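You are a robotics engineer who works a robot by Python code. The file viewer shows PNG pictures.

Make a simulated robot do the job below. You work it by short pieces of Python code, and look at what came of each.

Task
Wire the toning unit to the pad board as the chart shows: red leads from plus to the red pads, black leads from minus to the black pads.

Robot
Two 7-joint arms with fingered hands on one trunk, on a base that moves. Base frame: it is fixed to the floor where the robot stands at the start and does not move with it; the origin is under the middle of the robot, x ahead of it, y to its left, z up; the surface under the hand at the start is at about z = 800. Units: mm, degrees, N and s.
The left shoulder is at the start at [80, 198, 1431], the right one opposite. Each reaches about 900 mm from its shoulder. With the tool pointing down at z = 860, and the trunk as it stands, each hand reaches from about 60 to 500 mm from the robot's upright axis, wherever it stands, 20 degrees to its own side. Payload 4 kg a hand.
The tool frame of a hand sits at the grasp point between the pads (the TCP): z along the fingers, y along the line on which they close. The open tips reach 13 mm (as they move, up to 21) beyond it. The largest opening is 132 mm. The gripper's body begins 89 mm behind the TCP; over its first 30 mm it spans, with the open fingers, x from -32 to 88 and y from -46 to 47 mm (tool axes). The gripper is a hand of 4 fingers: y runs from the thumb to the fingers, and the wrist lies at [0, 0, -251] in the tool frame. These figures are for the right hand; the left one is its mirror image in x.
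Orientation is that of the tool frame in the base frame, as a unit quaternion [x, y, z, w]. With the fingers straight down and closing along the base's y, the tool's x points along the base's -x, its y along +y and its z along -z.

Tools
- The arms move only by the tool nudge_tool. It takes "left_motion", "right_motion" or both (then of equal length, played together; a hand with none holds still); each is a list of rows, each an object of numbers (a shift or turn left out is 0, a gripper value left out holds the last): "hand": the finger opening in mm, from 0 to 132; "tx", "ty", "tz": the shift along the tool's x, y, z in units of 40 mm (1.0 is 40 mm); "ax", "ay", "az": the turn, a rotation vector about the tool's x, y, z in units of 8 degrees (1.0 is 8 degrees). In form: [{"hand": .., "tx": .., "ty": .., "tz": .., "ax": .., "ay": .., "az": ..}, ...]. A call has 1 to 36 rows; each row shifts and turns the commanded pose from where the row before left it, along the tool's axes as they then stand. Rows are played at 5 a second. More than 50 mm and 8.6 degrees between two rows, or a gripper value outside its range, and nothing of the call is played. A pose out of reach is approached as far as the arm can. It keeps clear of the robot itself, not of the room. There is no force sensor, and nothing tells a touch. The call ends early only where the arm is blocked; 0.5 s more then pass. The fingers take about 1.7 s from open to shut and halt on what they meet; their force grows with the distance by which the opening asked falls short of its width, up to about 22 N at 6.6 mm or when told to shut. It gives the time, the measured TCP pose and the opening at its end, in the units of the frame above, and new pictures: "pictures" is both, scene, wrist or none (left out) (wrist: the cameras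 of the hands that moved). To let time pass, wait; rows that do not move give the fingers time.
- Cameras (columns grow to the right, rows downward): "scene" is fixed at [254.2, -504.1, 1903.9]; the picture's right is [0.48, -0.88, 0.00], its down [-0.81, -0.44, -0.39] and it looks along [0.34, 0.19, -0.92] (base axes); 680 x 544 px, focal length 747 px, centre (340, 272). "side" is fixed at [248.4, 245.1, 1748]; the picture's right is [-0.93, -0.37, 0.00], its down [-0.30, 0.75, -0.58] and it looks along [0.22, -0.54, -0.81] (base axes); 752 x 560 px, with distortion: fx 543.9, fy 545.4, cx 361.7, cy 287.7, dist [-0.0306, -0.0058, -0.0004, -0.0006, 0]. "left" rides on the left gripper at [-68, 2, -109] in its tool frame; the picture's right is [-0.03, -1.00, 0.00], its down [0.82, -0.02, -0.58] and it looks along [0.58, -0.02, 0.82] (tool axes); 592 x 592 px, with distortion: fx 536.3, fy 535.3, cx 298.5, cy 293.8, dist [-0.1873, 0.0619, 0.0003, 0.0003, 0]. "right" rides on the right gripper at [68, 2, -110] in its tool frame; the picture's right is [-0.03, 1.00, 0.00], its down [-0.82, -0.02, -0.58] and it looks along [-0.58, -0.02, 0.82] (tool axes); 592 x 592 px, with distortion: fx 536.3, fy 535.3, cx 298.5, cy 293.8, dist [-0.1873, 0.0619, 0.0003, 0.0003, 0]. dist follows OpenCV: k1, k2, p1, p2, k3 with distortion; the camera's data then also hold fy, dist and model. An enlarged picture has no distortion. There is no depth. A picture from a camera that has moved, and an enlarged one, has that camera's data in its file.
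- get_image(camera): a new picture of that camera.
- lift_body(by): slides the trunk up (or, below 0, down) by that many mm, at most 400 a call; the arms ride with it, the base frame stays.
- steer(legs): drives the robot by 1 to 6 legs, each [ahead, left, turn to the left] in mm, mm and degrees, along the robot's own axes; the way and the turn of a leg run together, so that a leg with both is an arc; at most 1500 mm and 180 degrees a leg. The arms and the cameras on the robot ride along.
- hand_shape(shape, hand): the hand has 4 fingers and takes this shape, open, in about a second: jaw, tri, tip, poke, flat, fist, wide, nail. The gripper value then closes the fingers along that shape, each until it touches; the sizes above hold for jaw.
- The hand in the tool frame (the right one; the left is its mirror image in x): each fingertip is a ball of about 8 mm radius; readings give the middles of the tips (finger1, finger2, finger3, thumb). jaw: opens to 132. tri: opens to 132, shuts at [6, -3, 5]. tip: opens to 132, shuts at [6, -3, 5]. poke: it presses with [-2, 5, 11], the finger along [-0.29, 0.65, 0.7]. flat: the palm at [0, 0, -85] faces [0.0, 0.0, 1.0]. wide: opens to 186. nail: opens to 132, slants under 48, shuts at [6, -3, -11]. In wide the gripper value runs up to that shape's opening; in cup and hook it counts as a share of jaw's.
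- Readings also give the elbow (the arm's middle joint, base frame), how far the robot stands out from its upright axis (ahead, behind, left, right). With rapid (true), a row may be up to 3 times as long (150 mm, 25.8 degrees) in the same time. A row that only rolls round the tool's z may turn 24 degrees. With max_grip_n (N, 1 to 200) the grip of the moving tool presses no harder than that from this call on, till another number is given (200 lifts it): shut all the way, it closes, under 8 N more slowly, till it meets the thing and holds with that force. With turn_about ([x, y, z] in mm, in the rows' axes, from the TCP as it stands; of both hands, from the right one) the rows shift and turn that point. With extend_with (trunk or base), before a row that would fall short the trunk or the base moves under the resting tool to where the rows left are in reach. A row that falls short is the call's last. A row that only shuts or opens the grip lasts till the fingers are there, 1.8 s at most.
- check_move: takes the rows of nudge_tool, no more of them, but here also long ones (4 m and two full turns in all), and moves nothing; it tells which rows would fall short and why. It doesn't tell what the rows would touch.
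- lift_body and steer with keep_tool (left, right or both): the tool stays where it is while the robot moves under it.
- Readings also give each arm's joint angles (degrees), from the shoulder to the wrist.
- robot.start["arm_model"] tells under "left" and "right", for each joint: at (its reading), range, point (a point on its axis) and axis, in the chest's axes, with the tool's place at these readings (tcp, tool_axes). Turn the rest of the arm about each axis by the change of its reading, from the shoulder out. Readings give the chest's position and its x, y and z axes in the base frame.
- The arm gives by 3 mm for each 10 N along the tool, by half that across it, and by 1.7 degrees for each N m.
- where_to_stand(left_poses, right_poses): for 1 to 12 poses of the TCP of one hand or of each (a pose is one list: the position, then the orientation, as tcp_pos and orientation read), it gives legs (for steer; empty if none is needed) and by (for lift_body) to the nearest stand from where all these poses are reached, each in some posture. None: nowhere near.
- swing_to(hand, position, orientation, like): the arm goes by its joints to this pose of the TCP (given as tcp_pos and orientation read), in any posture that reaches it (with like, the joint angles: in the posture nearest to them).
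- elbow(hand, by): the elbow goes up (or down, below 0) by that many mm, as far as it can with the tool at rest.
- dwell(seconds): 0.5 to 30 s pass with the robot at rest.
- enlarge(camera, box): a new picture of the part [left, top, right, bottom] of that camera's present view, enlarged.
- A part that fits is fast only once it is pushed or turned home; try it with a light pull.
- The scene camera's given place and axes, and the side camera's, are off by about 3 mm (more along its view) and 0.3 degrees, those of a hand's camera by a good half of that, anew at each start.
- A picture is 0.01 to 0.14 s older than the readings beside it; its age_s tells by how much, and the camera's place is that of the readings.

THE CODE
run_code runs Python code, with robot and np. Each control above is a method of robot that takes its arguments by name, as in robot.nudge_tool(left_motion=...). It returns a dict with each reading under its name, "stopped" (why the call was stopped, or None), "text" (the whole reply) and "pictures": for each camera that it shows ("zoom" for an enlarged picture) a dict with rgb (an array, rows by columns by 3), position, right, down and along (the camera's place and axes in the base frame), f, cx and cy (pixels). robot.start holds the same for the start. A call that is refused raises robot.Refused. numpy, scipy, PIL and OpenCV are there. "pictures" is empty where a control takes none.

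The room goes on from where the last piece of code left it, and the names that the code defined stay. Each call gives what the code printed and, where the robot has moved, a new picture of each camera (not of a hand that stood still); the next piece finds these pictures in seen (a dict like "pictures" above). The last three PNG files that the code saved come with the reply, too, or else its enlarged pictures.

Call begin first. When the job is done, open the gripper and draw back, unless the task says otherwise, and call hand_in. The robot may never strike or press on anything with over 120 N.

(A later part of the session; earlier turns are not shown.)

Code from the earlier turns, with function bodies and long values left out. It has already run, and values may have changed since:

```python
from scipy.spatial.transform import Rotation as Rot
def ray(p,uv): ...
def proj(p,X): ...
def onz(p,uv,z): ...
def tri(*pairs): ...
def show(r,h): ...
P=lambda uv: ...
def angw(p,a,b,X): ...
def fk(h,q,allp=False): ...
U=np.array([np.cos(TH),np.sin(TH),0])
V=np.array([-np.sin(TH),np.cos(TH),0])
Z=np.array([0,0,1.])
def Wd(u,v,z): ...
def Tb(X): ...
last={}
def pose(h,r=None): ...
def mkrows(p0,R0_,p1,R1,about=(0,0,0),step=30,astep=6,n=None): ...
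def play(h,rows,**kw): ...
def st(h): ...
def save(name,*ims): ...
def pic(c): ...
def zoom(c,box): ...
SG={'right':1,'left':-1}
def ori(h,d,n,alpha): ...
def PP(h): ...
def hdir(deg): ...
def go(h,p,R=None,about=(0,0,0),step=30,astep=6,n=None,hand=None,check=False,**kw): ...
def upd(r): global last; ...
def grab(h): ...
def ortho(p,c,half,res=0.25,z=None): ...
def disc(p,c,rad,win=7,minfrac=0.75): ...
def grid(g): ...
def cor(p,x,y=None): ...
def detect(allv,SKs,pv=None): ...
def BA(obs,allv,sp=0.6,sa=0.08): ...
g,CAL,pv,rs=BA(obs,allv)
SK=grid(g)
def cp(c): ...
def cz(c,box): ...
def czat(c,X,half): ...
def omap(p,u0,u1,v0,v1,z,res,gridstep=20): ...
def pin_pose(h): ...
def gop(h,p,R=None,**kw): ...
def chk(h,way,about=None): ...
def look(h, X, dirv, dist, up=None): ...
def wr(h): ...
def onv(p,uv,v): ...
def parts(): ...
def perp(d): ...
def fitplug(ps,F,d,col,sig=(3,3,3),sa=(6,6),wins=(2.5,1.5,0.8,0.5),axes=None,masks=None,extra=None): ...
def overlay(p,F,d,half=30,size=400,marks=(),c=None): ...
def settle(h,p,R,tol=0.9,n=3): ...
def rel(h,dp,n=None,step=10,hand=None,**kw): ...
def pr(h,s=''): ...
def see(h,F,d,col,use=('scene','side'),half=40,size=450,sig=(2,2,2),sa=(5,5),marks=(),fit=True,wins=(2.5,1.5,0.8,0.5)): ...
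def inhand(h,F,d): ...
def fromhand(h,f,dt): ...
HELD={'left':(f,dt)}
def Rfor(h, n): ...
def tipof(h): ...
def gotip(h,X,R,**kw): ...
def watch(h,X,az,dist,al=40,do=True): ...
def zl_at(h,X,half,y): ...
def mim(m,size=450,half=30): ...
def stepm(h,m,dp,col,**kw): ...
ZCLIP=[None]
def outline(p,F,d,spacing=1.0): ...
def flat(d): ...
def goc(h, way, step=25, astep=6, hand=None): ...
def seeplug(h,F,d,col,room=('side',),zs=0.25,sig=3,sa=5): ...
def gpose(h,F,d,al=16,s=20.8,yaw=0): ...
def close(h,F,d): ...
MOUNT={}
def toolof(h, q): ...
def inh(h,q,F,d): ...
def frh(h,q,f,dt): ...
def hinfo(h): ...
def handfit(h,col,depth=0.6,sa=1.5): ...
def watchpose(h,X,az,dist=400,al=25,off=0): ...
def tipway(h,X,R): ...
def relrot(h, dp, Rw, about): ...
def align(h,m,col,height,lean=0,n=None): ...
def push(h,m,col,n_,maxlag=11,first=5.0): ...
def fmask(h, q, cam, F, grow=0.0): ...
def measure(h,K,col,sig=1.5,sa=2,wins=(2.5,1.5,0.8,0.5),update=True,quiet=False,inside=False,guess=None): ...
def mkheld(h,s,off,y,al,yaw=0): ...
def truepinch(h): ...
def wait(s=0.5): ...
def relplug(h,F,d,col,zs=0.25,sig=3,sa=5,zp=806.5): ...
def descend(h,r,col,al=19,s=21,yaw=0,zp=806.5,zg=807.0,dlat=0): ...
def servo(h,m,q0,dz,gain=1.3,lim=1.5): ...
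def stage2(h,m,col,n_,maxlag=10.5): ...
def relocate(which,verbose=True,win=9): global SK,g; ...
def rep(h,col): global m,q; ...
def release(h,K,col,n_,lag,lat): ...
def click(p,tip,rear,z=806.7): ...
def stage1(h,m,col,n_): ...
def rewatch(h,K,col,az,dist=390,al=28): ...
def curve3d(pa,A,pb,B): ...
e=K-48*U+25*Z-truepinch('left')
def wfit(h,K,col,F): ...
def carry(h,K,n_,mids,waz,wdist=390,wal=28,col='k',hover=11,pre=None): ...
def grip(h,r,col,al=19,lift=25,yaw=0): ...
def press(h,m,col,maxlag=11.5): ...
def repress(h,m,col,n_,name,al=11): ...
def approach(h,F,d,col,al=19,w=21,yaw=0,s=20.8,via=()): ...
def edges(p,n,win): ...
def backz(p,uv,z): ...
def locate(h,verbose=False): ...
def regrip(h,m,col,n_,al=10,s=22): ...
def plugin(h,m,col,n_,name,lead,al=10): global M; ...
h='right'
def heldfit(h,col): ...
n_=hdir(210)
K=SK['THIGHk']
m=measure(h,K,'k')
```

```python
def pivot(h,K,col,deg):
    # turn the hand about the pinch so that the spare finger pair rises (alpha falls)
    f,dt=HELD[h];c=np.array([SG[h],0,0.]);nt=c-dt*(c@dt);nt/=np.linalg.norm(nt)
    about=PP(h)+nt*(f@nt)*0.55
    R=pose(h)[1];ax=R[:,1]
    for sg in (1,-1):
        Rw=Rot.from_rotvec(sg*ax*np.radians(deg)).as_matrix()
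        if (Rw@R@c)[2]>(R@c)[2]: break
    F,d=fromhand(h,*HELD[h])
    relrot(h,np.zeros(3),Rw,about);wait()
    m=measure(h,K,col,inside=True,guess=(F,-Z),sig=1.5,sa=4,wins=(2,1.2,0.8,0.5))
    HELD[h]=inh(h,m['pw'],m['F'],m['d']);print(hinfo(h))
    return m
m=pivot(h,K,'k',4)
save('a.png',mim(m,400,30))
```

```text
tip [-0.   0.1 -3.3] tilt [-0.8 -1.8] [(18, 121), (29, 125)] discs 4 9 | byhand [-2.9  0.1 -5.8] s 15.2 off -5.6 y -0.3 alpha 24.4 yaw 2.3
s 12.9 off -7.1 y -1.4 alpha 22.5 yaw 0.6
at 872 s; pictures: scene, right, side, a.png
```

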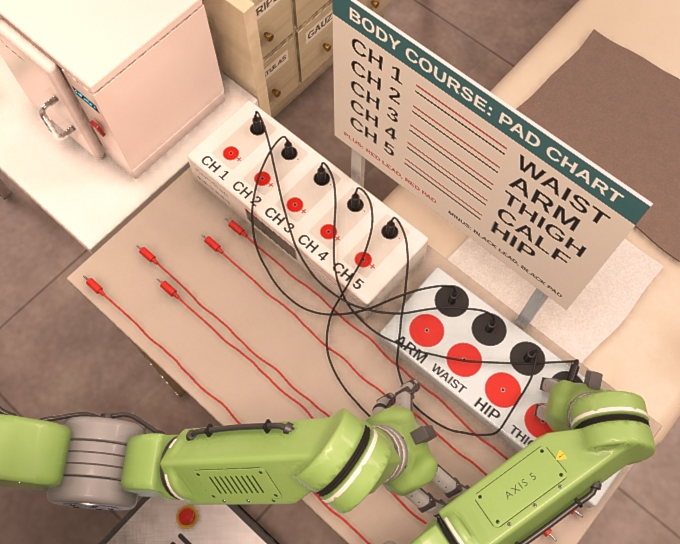

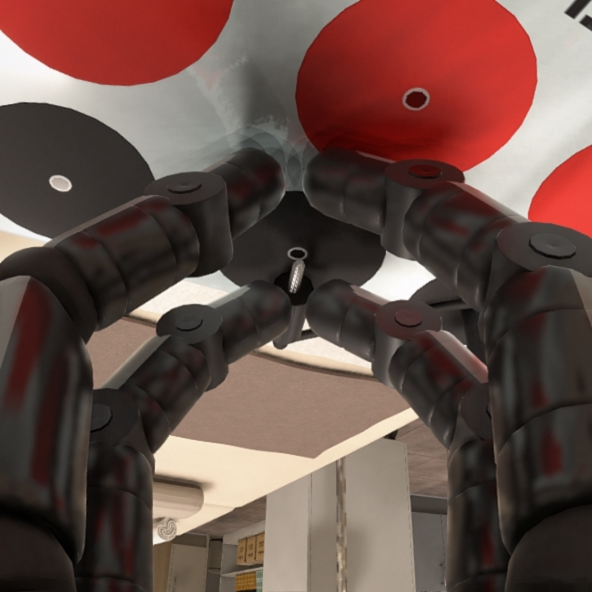

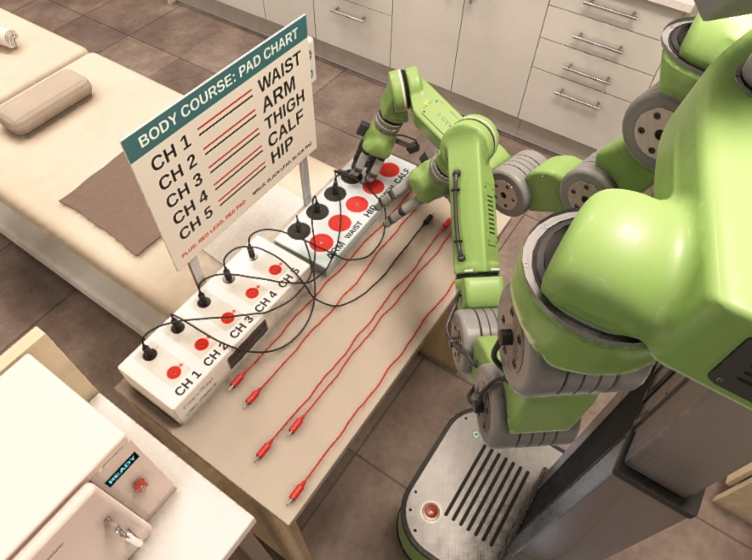

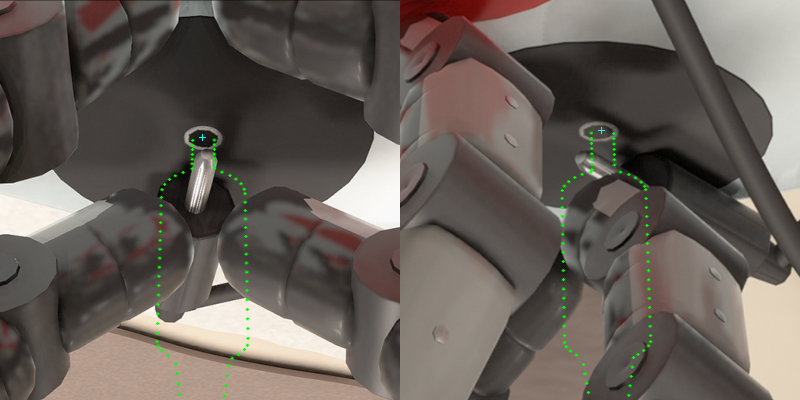

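```python
pa=czat('left',K+10*Z+15*U,55);pb=czat('scene',K+10*Z+15*U,45);pc=czat('right',K+10*Z+15*U,110)
save('a.png',pa,pb);save('b.png',pc,czat('side',K+10*Z,40))
print(last['right_fingertips'],last['right_width'],Tb(pin_pose(h)[0]))
```

```text
[[18.2, 9.5, 5.0], [-18.2, 9.2, 5.4], [-18.5, -9.9, 5.1], [18.3, -10.2, 5.6]] 3.4 [ 763.2 -507.4  858.2]
at 872 s; pictures: a.png, b.png
```

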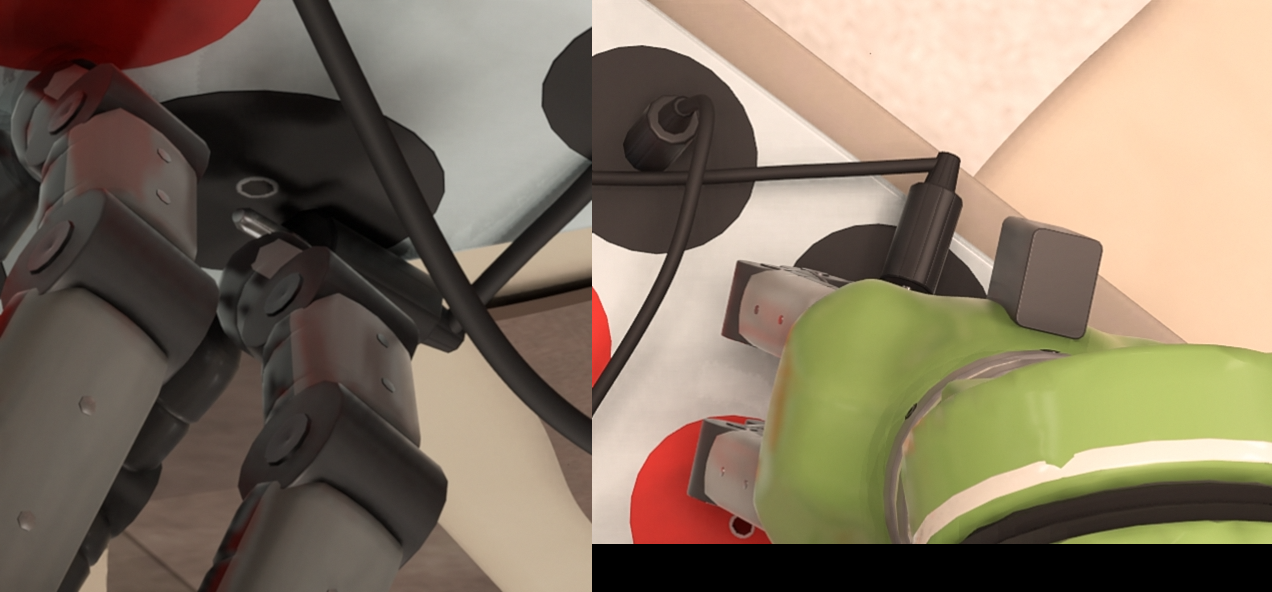

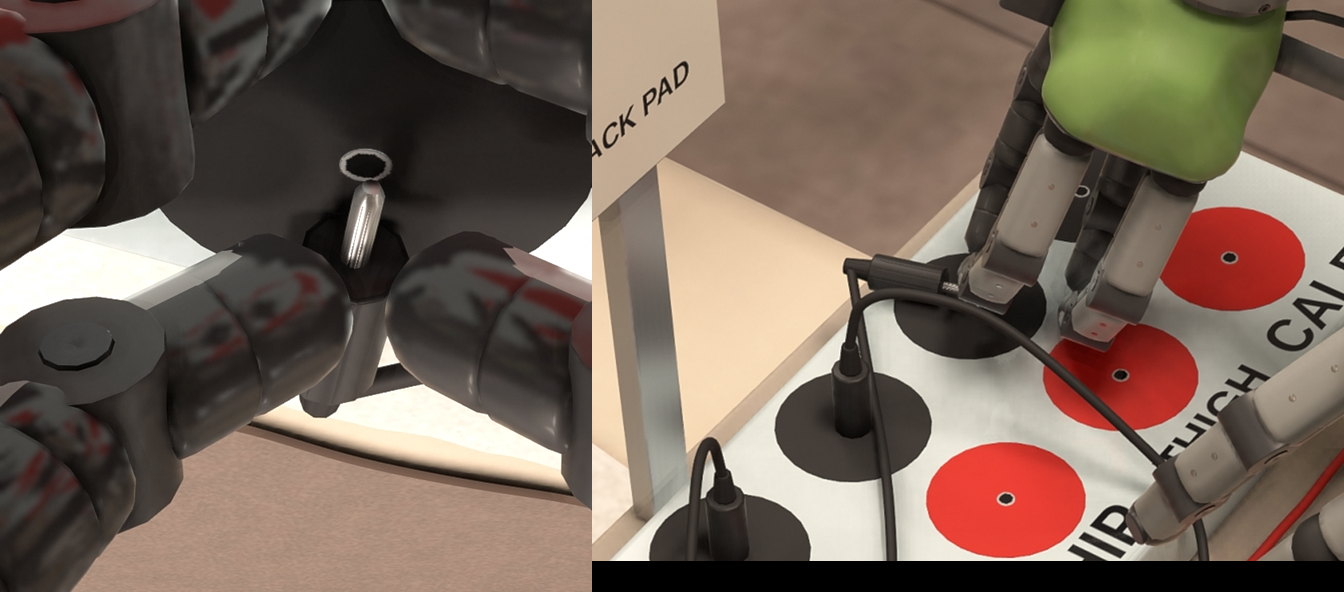

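```python
rel(h,25*Z,step=6,hand=4);play(h,[{'hand':22},{}]);wait()
pa=czat('left',K+10*Z+15*U,55);pb=czat('scene',K+10*Z+15*U,45);pc=czat('right',K+10*Z+15*U,130);pd=czat('side',K+10*Z,40)
save('a.png',pa,pb);save('b.png',pc,pd)
```

```text
at 875 s; pictures: scene, right, side, a.png, b.png
```

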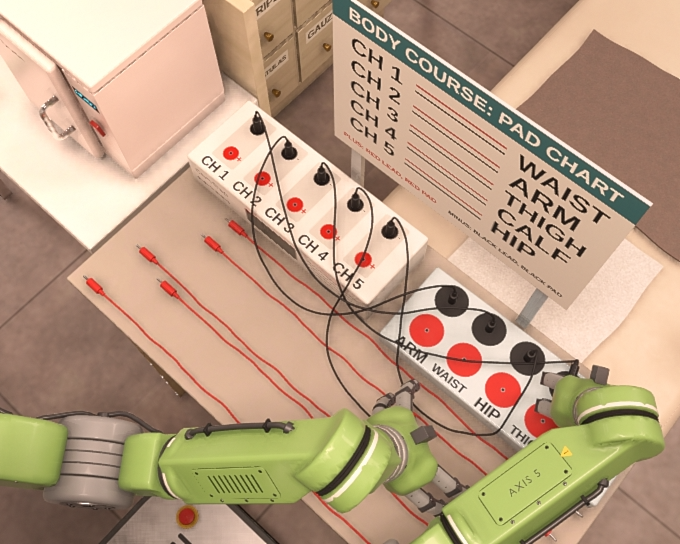

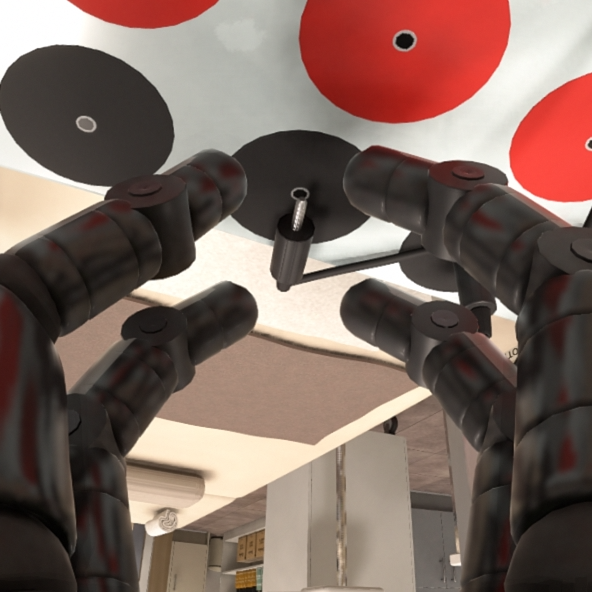

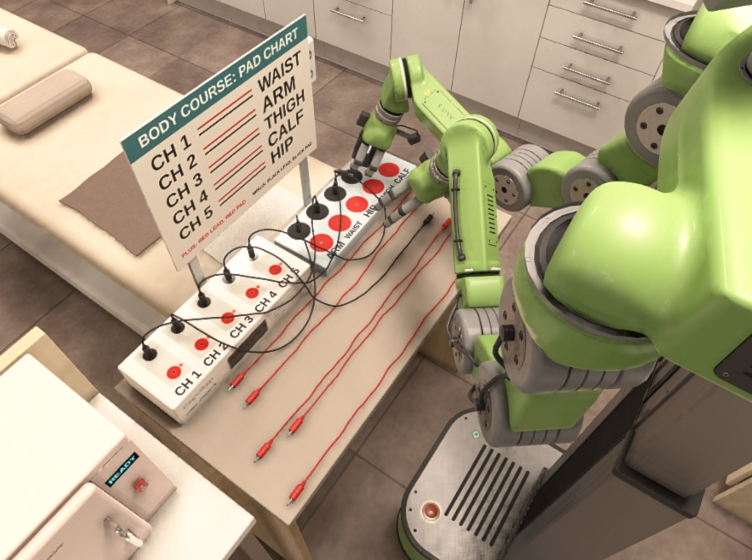

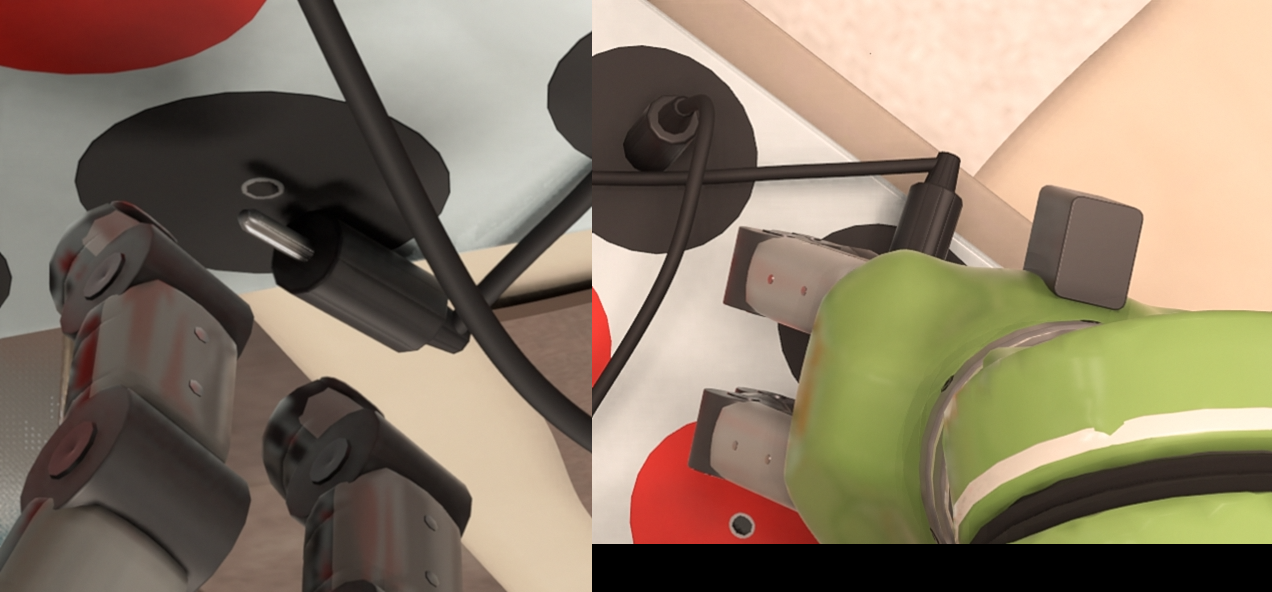

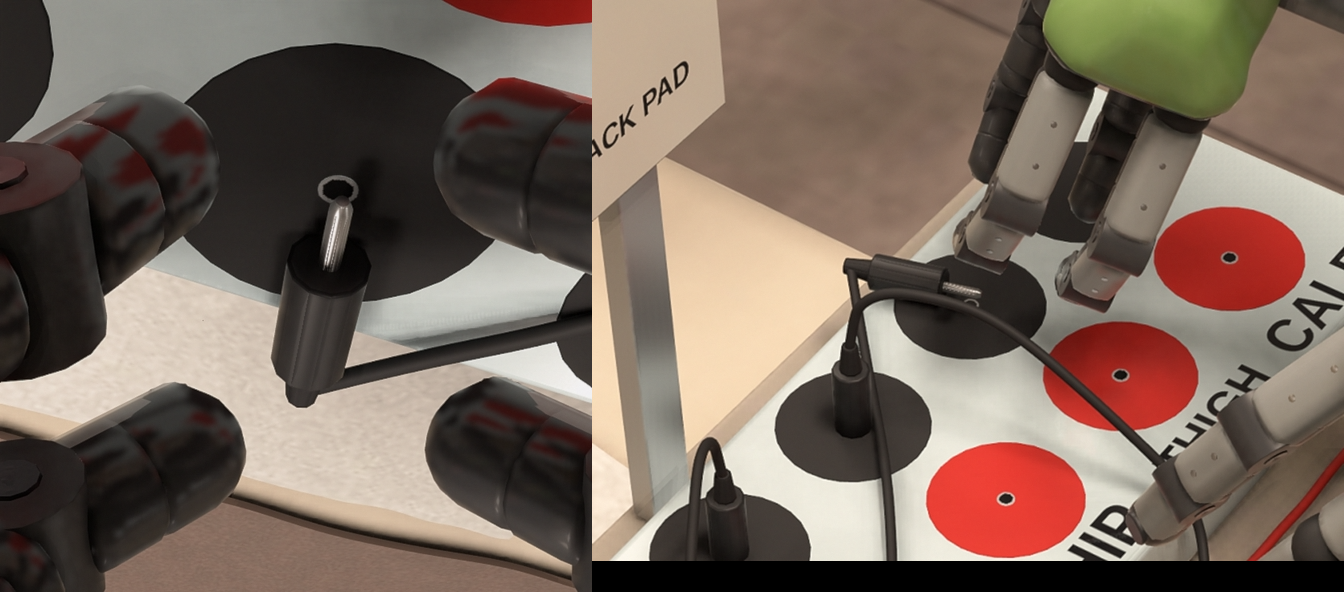

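```python
T,e1=tri((pa,(240,214)),(pd,(981-592,293)));N,e2=tri((pa,(464,338)),(pd,(845-592,266)))
print(Tb(T),e1,Tb(N),e2,np.linalg.norm(T-N))
d=(T-N)/np.linalg.norm(T-N);F=T-d*13.3
ZCLIP[0]=None
F2,d2,info=fitplug([pa,pc,pd],F,d,'k',sig=(2,2,2),sa=(4,4),wins=(3,2,1.2,0.8))
print(Tb(F2),np.round(Tb(d2*100),1),np.degrees(np.arctan2(d2@V,d2@U)),info)
save('a.png',*[overlay(p,F2,d2,35,400) for p in (pa,pc,pd)])
st(h);wr(h)
```

```text
[ 766.2 -508.6  839.8] [0.3 0.3] [ 811.4 -491.   841.8] [0.4 0.4] 48.52632512656811
[ 778.8 -504.1  839.8] [-95.3 -30.2  -0.6] -162.43214139886118 [(80, 131), (96, 123), (96, 144)]
right t 875.0 uvz [ 746.6 -515.3  882.1] z [0.335, 0.139, -0.932] x [-0.824, -0.438, -0.361] w 21.5 q [14.5, 18.6, 26.3, 61.8, 157.6, 108.5, 15.0] elb [ 366.9 -473.4 1063. ]
right J3 [ 228.3 -439.8 1158.2] J4 [ 367.9 -475.6 1064.5] wrist [ 661.  -550.8 1117.6] ax5 [0.93, -0.24, 0.29] ax6 [0.75, 0.63, -0.17]
at 875 s; pictures: a.png
```

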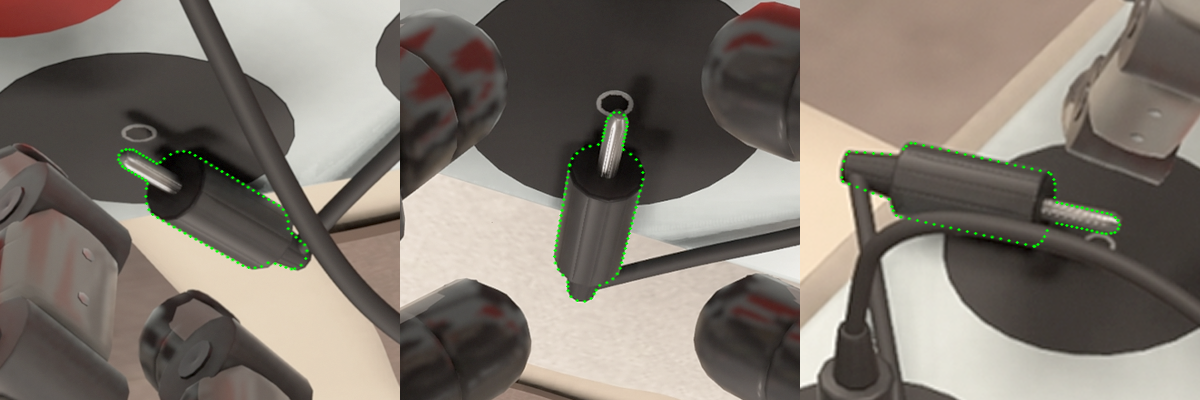

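```python
ZB=834.5
dL=flat(d2);FL=F2.copy();FL[2]=ZB+6.2
G=FL-10.5*dL;Rg=ori(h,dL,Z,75)
goc(h,[(G+28*Z,Rg)],step=8,astep=3,hand=20);wait()
def tp(h): return truepinch(h)
e=G+16*Z-tp(h);print(Tb(e));rel(h,e,step=5);wait()
e=G+16*Z-tp(h);print(Tb(e))
save('a.png',czat('left',G,70),czat('side',G,50));save('b.png',cp('right'))
```

```text
Traceback (most recent call last):
  File "code106", line 4, in <module>
    goc(h,[(G+28*Z,Rg)],step=8,astep=3,hand=20);wait()
    ~~~^^^^^^^^^^^^^^^^^^^^^^^^^^^^^^^^^^^^^^^^
  File "code39", line 10, in goc
    if 'every row' not in c['text']: raise RuntimeError(c['text'][:400])
                                     ^^^^^^^^^^^^^^^^^^^^^^^^^^^^^^^^^^^
RuntimeError: right hand would fall short: row 3 (row 3: the arm is stretched; short by 8.0 mm and 9.0 degrees; no clear posture reaches the last pose from here; it does with the base 141.0 mm ahead and 141.0 to the left; it does with the tool turned by [3.0, -30.0, 0.0] degrees about the base axes; with extend_with the robot looks for a place from which the rows are in reach)
right fingertips at the last pose,
at 875 s; pictures: scene, side
```

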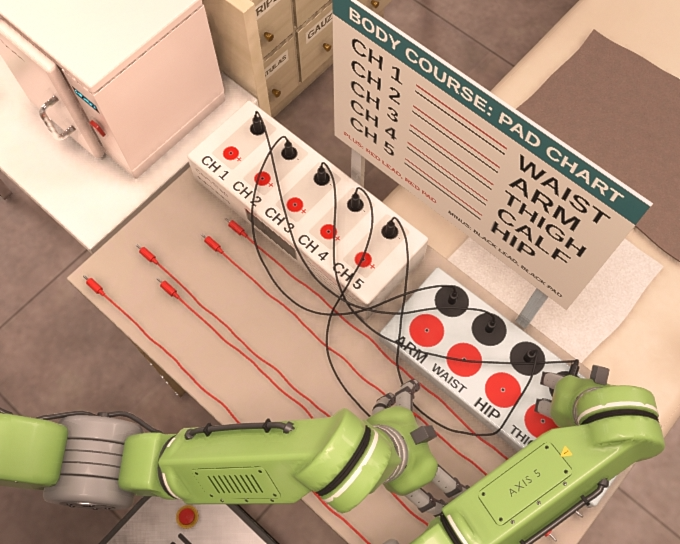

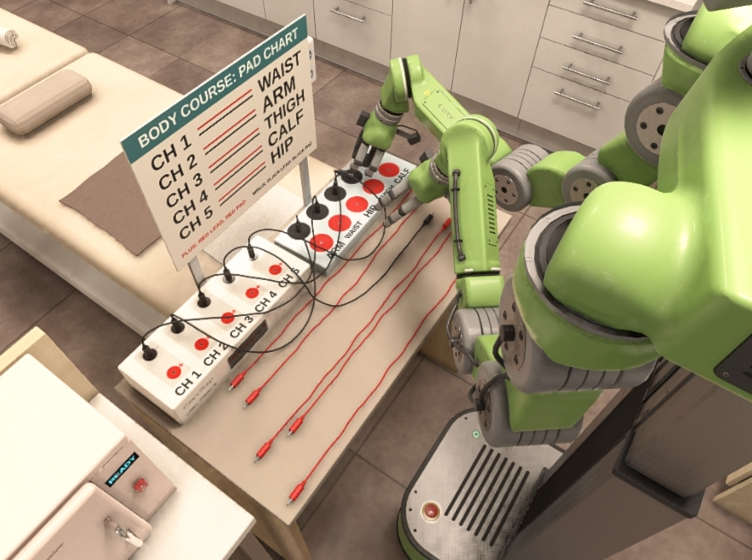

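```python
def p2(h,X,R): return (np.array(X)-36*SG[h]*R[:,0],R)
Rg=ori(h,-Z,dL,11)
Gp=Wd(722,-556,843)
c=chk(h,[p2(h,G+28*Z,Rg),p2(h,G+2*Z,Rg),p2(h,G+20*Z,Rg),p2(h,Gp+20*Z+10*U+20*V,ori(h,-Z,hdir(260),8)),p2(h,Gp+20*Z,ori(h,-Z,hdir(322),5)),p2(h,Gp,ori(h,-Z,hdir(322),5)),p2(h,Gp+40*Z,ori(h,-Z,hdir(322),5)),(Gp+50*Z,ori(h,hdir(322),Z,55)),(Gp+30*Z,ori(h,hdir(322),Z,19)),(Gp,ori(h,hdir(322),Z,19))])
print(c['text'][:900])
```

```text
22 right hand would fall short: row 18, 19, 20, 21, 22 (row 18: the arm would meet the other arm; short by 5.0 mm and 7.0 degrees; another posture of the arm reaches the last pose; with extend_with the robot looks for a place from which the rows are in reach)
right hand would fall short: row 18, 19, 20, 21, 22 (row 18: the arm would meet the other arm; short by 5.0 mm and 7.0 degrees; another posture of the arm reaches the last pose; with extend_with the robot looks for a place from which the rows are in reach)
right fingertips at the last pose, as now bent (base frame): [[579.0, -720.0, 877.0], [572.0, -711.0, 843.0], [601.0, -687.0, 843.0], [609.0, -696.0, 877.0]]
at 875 s; pictures: scene, side
```

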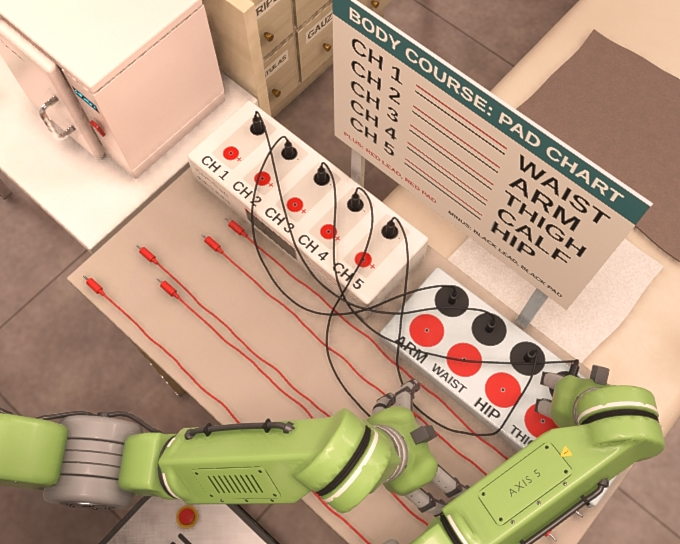

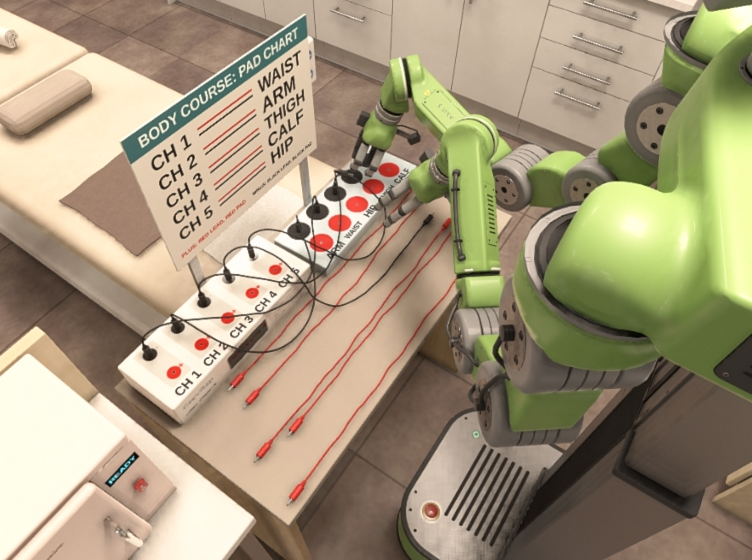

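```python
def campose(h,w):
    q,R=w;p=q-R@PP(h);pc=p+R@MOUNT[h][0];A=R@MOUNT[h][1]
    return pc,A
pc_,A_=campose('left',watchpose('left',K+15*Z,140,430,al=28))
pl=dict(cp('left'));pl['position']=pc_;pl['right'],pl['down'],pl['along']=A_[:,0],A_[:,1],A_[:,2]
pc_,A_=campose('left',watchpose('left',K+15*Z,142,430,al=21))
pl2=dict(cp('left'));pl2['position']=pc_;pl2['right'],pl2['down'],pl2['along']=A_[:,0],A_[:,1],A_[:,2]
ps=cp('side')
for a,b in (((327,420),(312,62)),):
    X,e=tri((pl,a),(ps,b));print(Tb(X),e)
save('a.png',cz('side',[270,10,370,110]))
for px in [(411,405)]:
    r_=ray(pl,px);print(r_)
```

```text
[1101.  -744.4  872.6] [33. 33.]
(array([ 408.4, -355.6, 1042.7]), array([ 0.8, -0.6, -0.3]))
at 875 s; pictures: a.png
```

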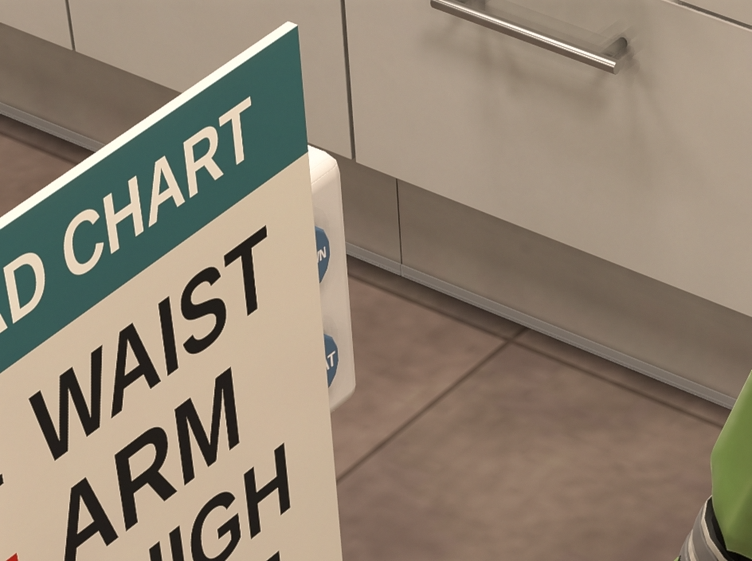

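```python
def tp2(h):
    y,u=locate(h);q=cor(pic(h),CAL[h],y);p,R=toolof(h,q);return p+R@np.array([18.*SG[h],0,5])
goc(h,[p2(h,G+30*Z,Rg)],step=8,astep=3,hand=20);wait()
e=G+17*Z-tp2(h);print(Tb(e));rel(h,e,step=5);wait()
e=G+17*Z-tp2(h);print(Tb(e),locate(h)[1])
save('a.png',czat('left',G,70),czat('side',G,50));save('b.png',cp('right'))
```

```text
[ -2.   0. -12.]
[1.2 1.4 0.8] ['HIPk', 'THIGHk', 'CALFk']
at 879 s; pictures: scene, right, side, a.png, b.png
```

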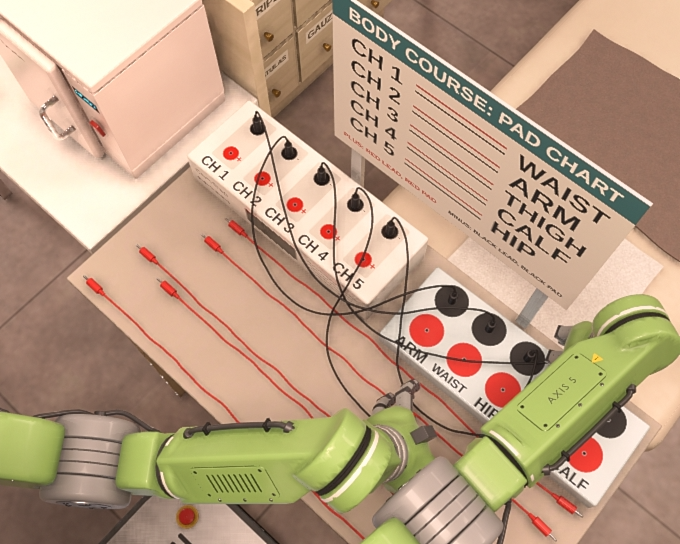

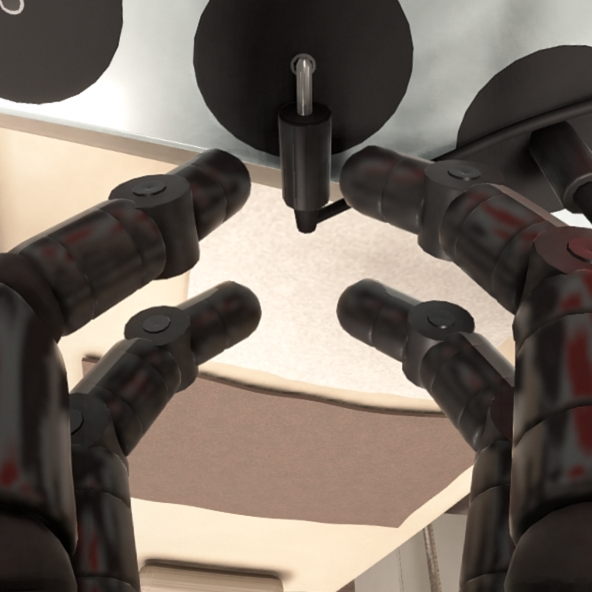

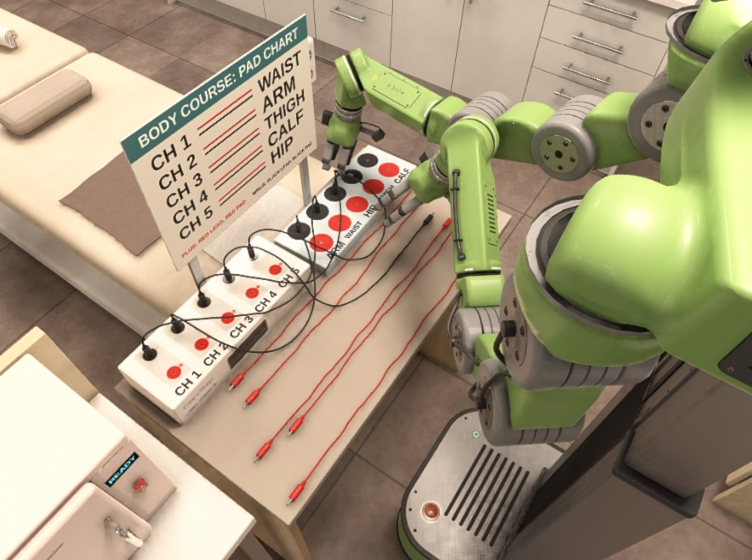

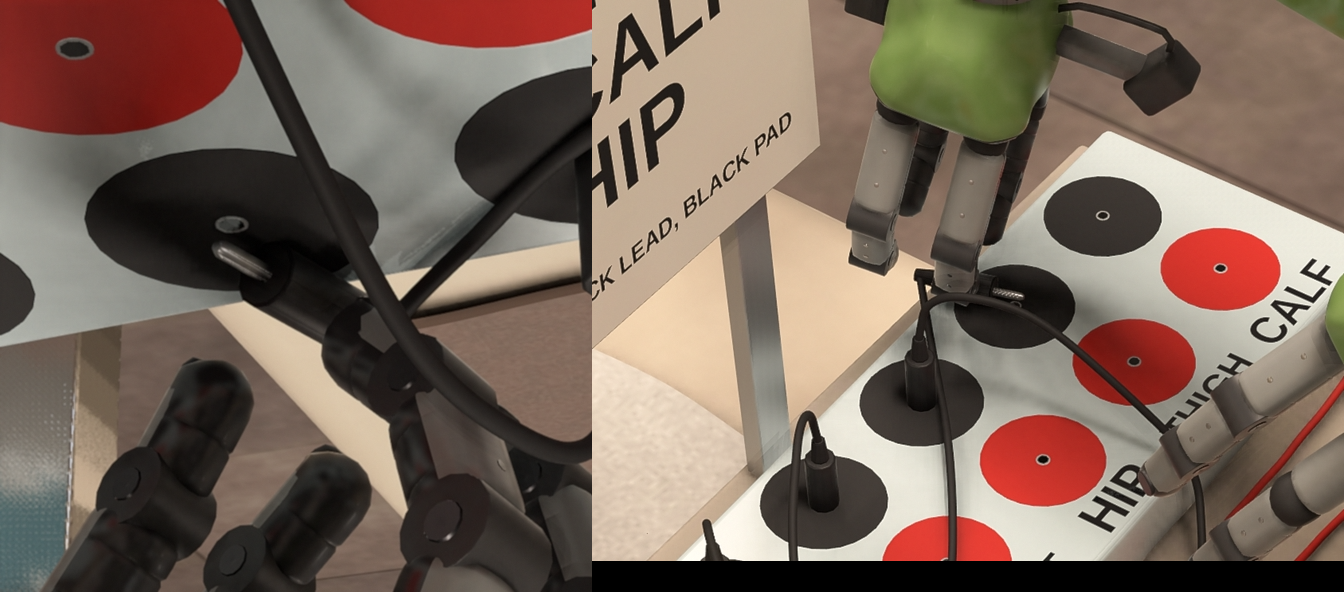

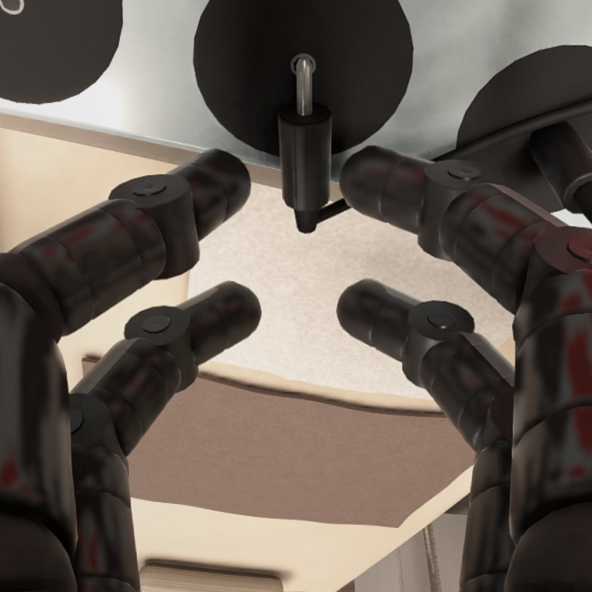

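```python
rel(h,e*[1,1,0]*1.2-3*Z,n=1);wait()
e=G+2.0*Z-tp2(h);print(Tb(e));rel(h,e,step=4);wait()
e=G+2.0*Z-tp2(h);print(Tb(e))
if e[2]<-0.5: rel(h,e,n=1);wait()
im0=cp(h)
play(h,[{'hand':14},{}]);play(h,[{'hand':7},{},{}]);im1=cp(h)
rel(h,10*Z,step=4);wait()
save('a.png',im0,im1,cp(h));save('b.png',czat('left',G,70),czat('side',G,50));print(last['right_fingertips'])
```

```text
[  0.4   0.1 -12.3]
[-1.4 -1.2 -1. ]
[[17.6, 9.6, 4.0], [-18.2, 8.0, 2.2], [-17.9, -5.7, 1.8], [17.9, -11.9, 4.8]]
at 886 s; pictures: scene, right, side, a.png, b.png
```

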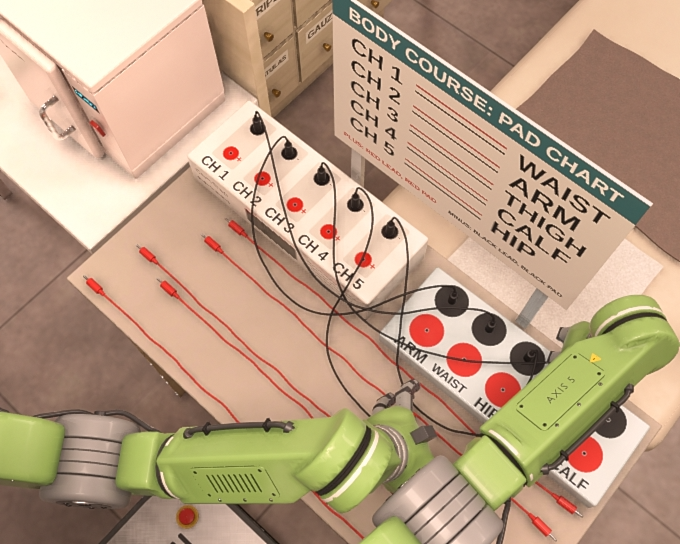

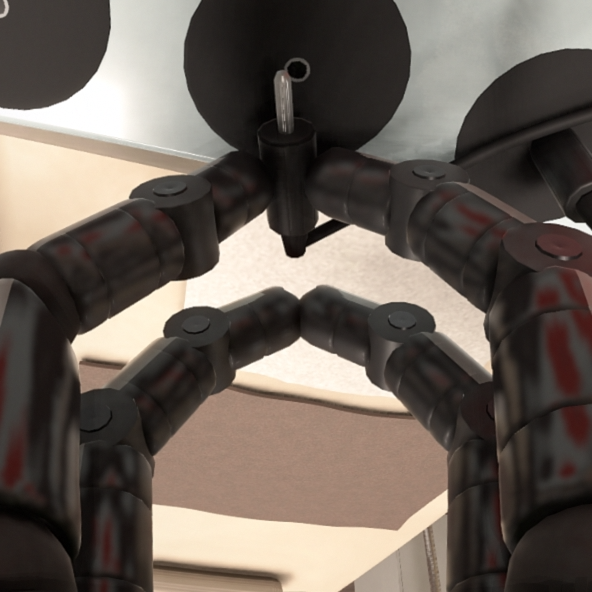

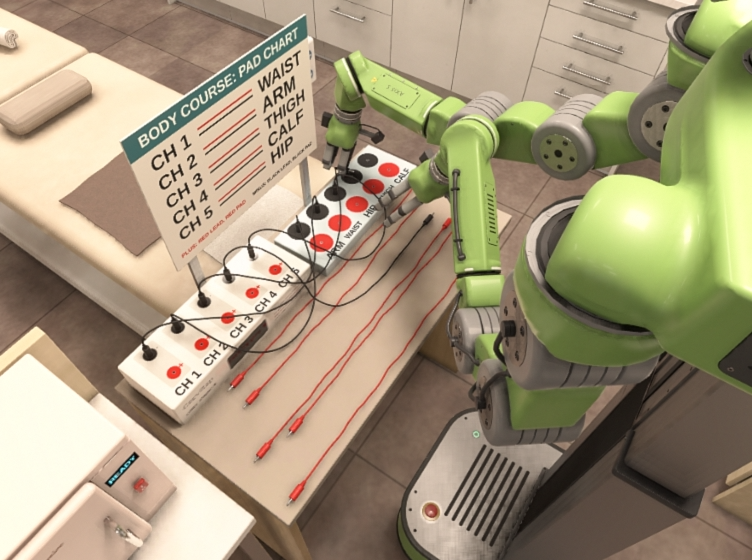

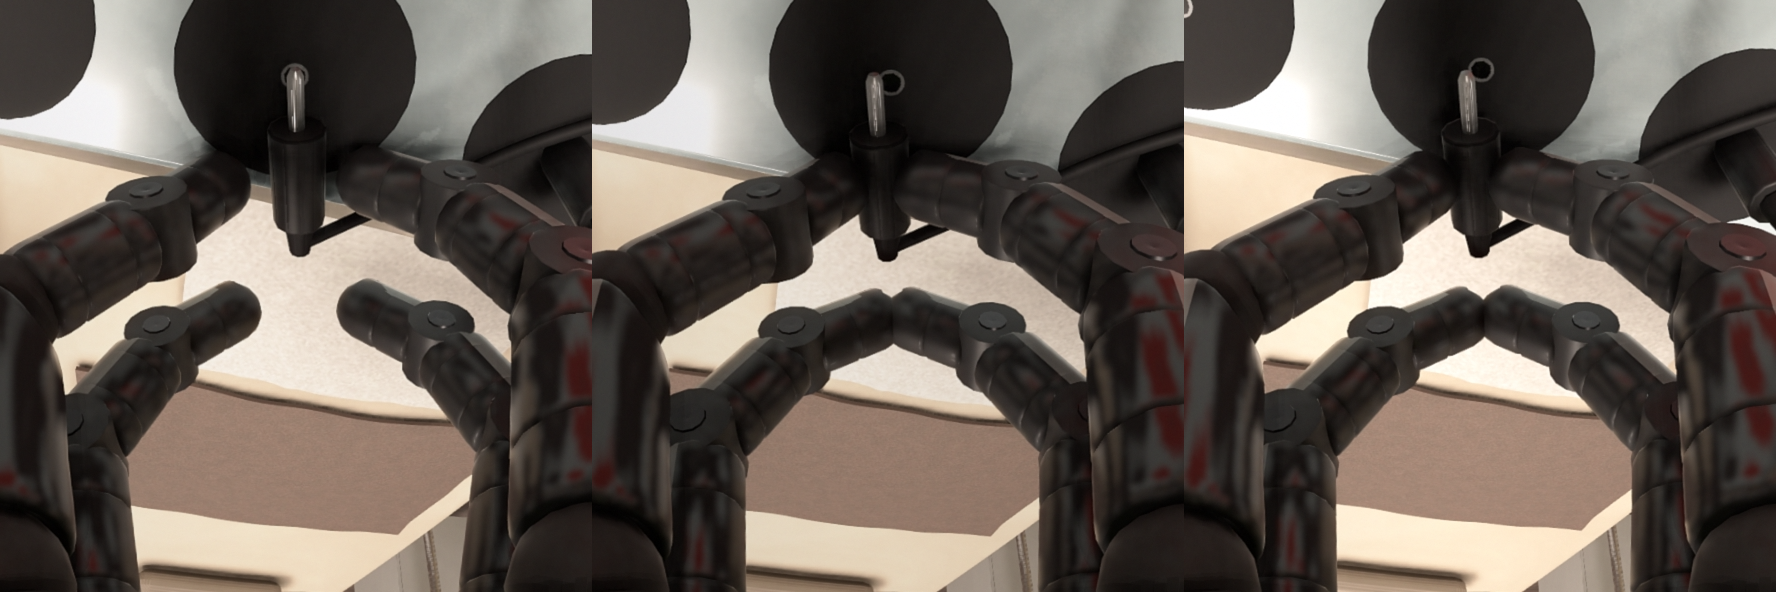

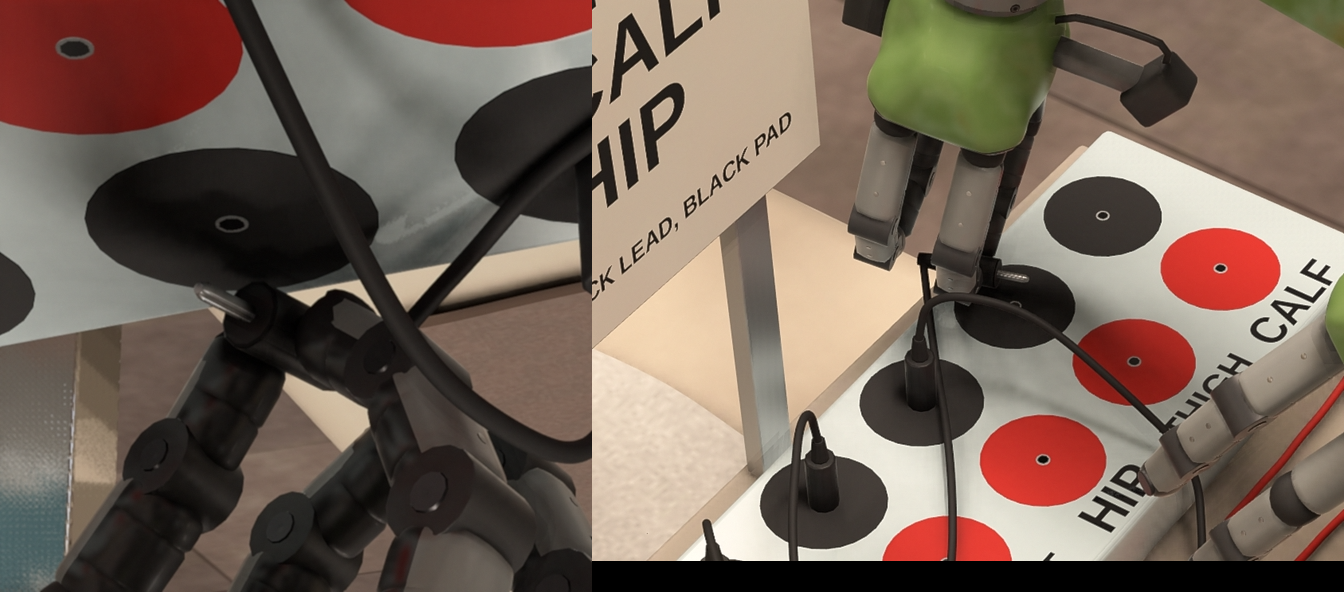

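```python
goc('left',[(Wd(560,-200,990),ori('left',-Z,hdir(150),24)),(Wd(600,20,985),ori('left',-Z,hdir(150),22))])
Rp=ori(h,-Z,hdir(322),6)
goc(h,[p2(h,G+18*Z-15*U-8*V,Rg),p2(h,Gp+18*Z+14*U+14*V,ori(h,-Z,hdir(215),10)),p2(h,Gp+18*Z+5*U,ori(h,-Z,hdir(265),8)),p2(h,Gp+16*Z,Rp)],step=12,astep=6);wait()
print(Tb(tp2(h)),Tb(pose(h)[0]+pose(h)[1]@[18,0,5]))
save('a.png',cp(h),czat('side',Gp,70))
```

```text
[ 721.4 -558.2  859.6] [ 719.7 -556.   859.6]
at 897 s; pictures: scene, right, left, side, a.png
```

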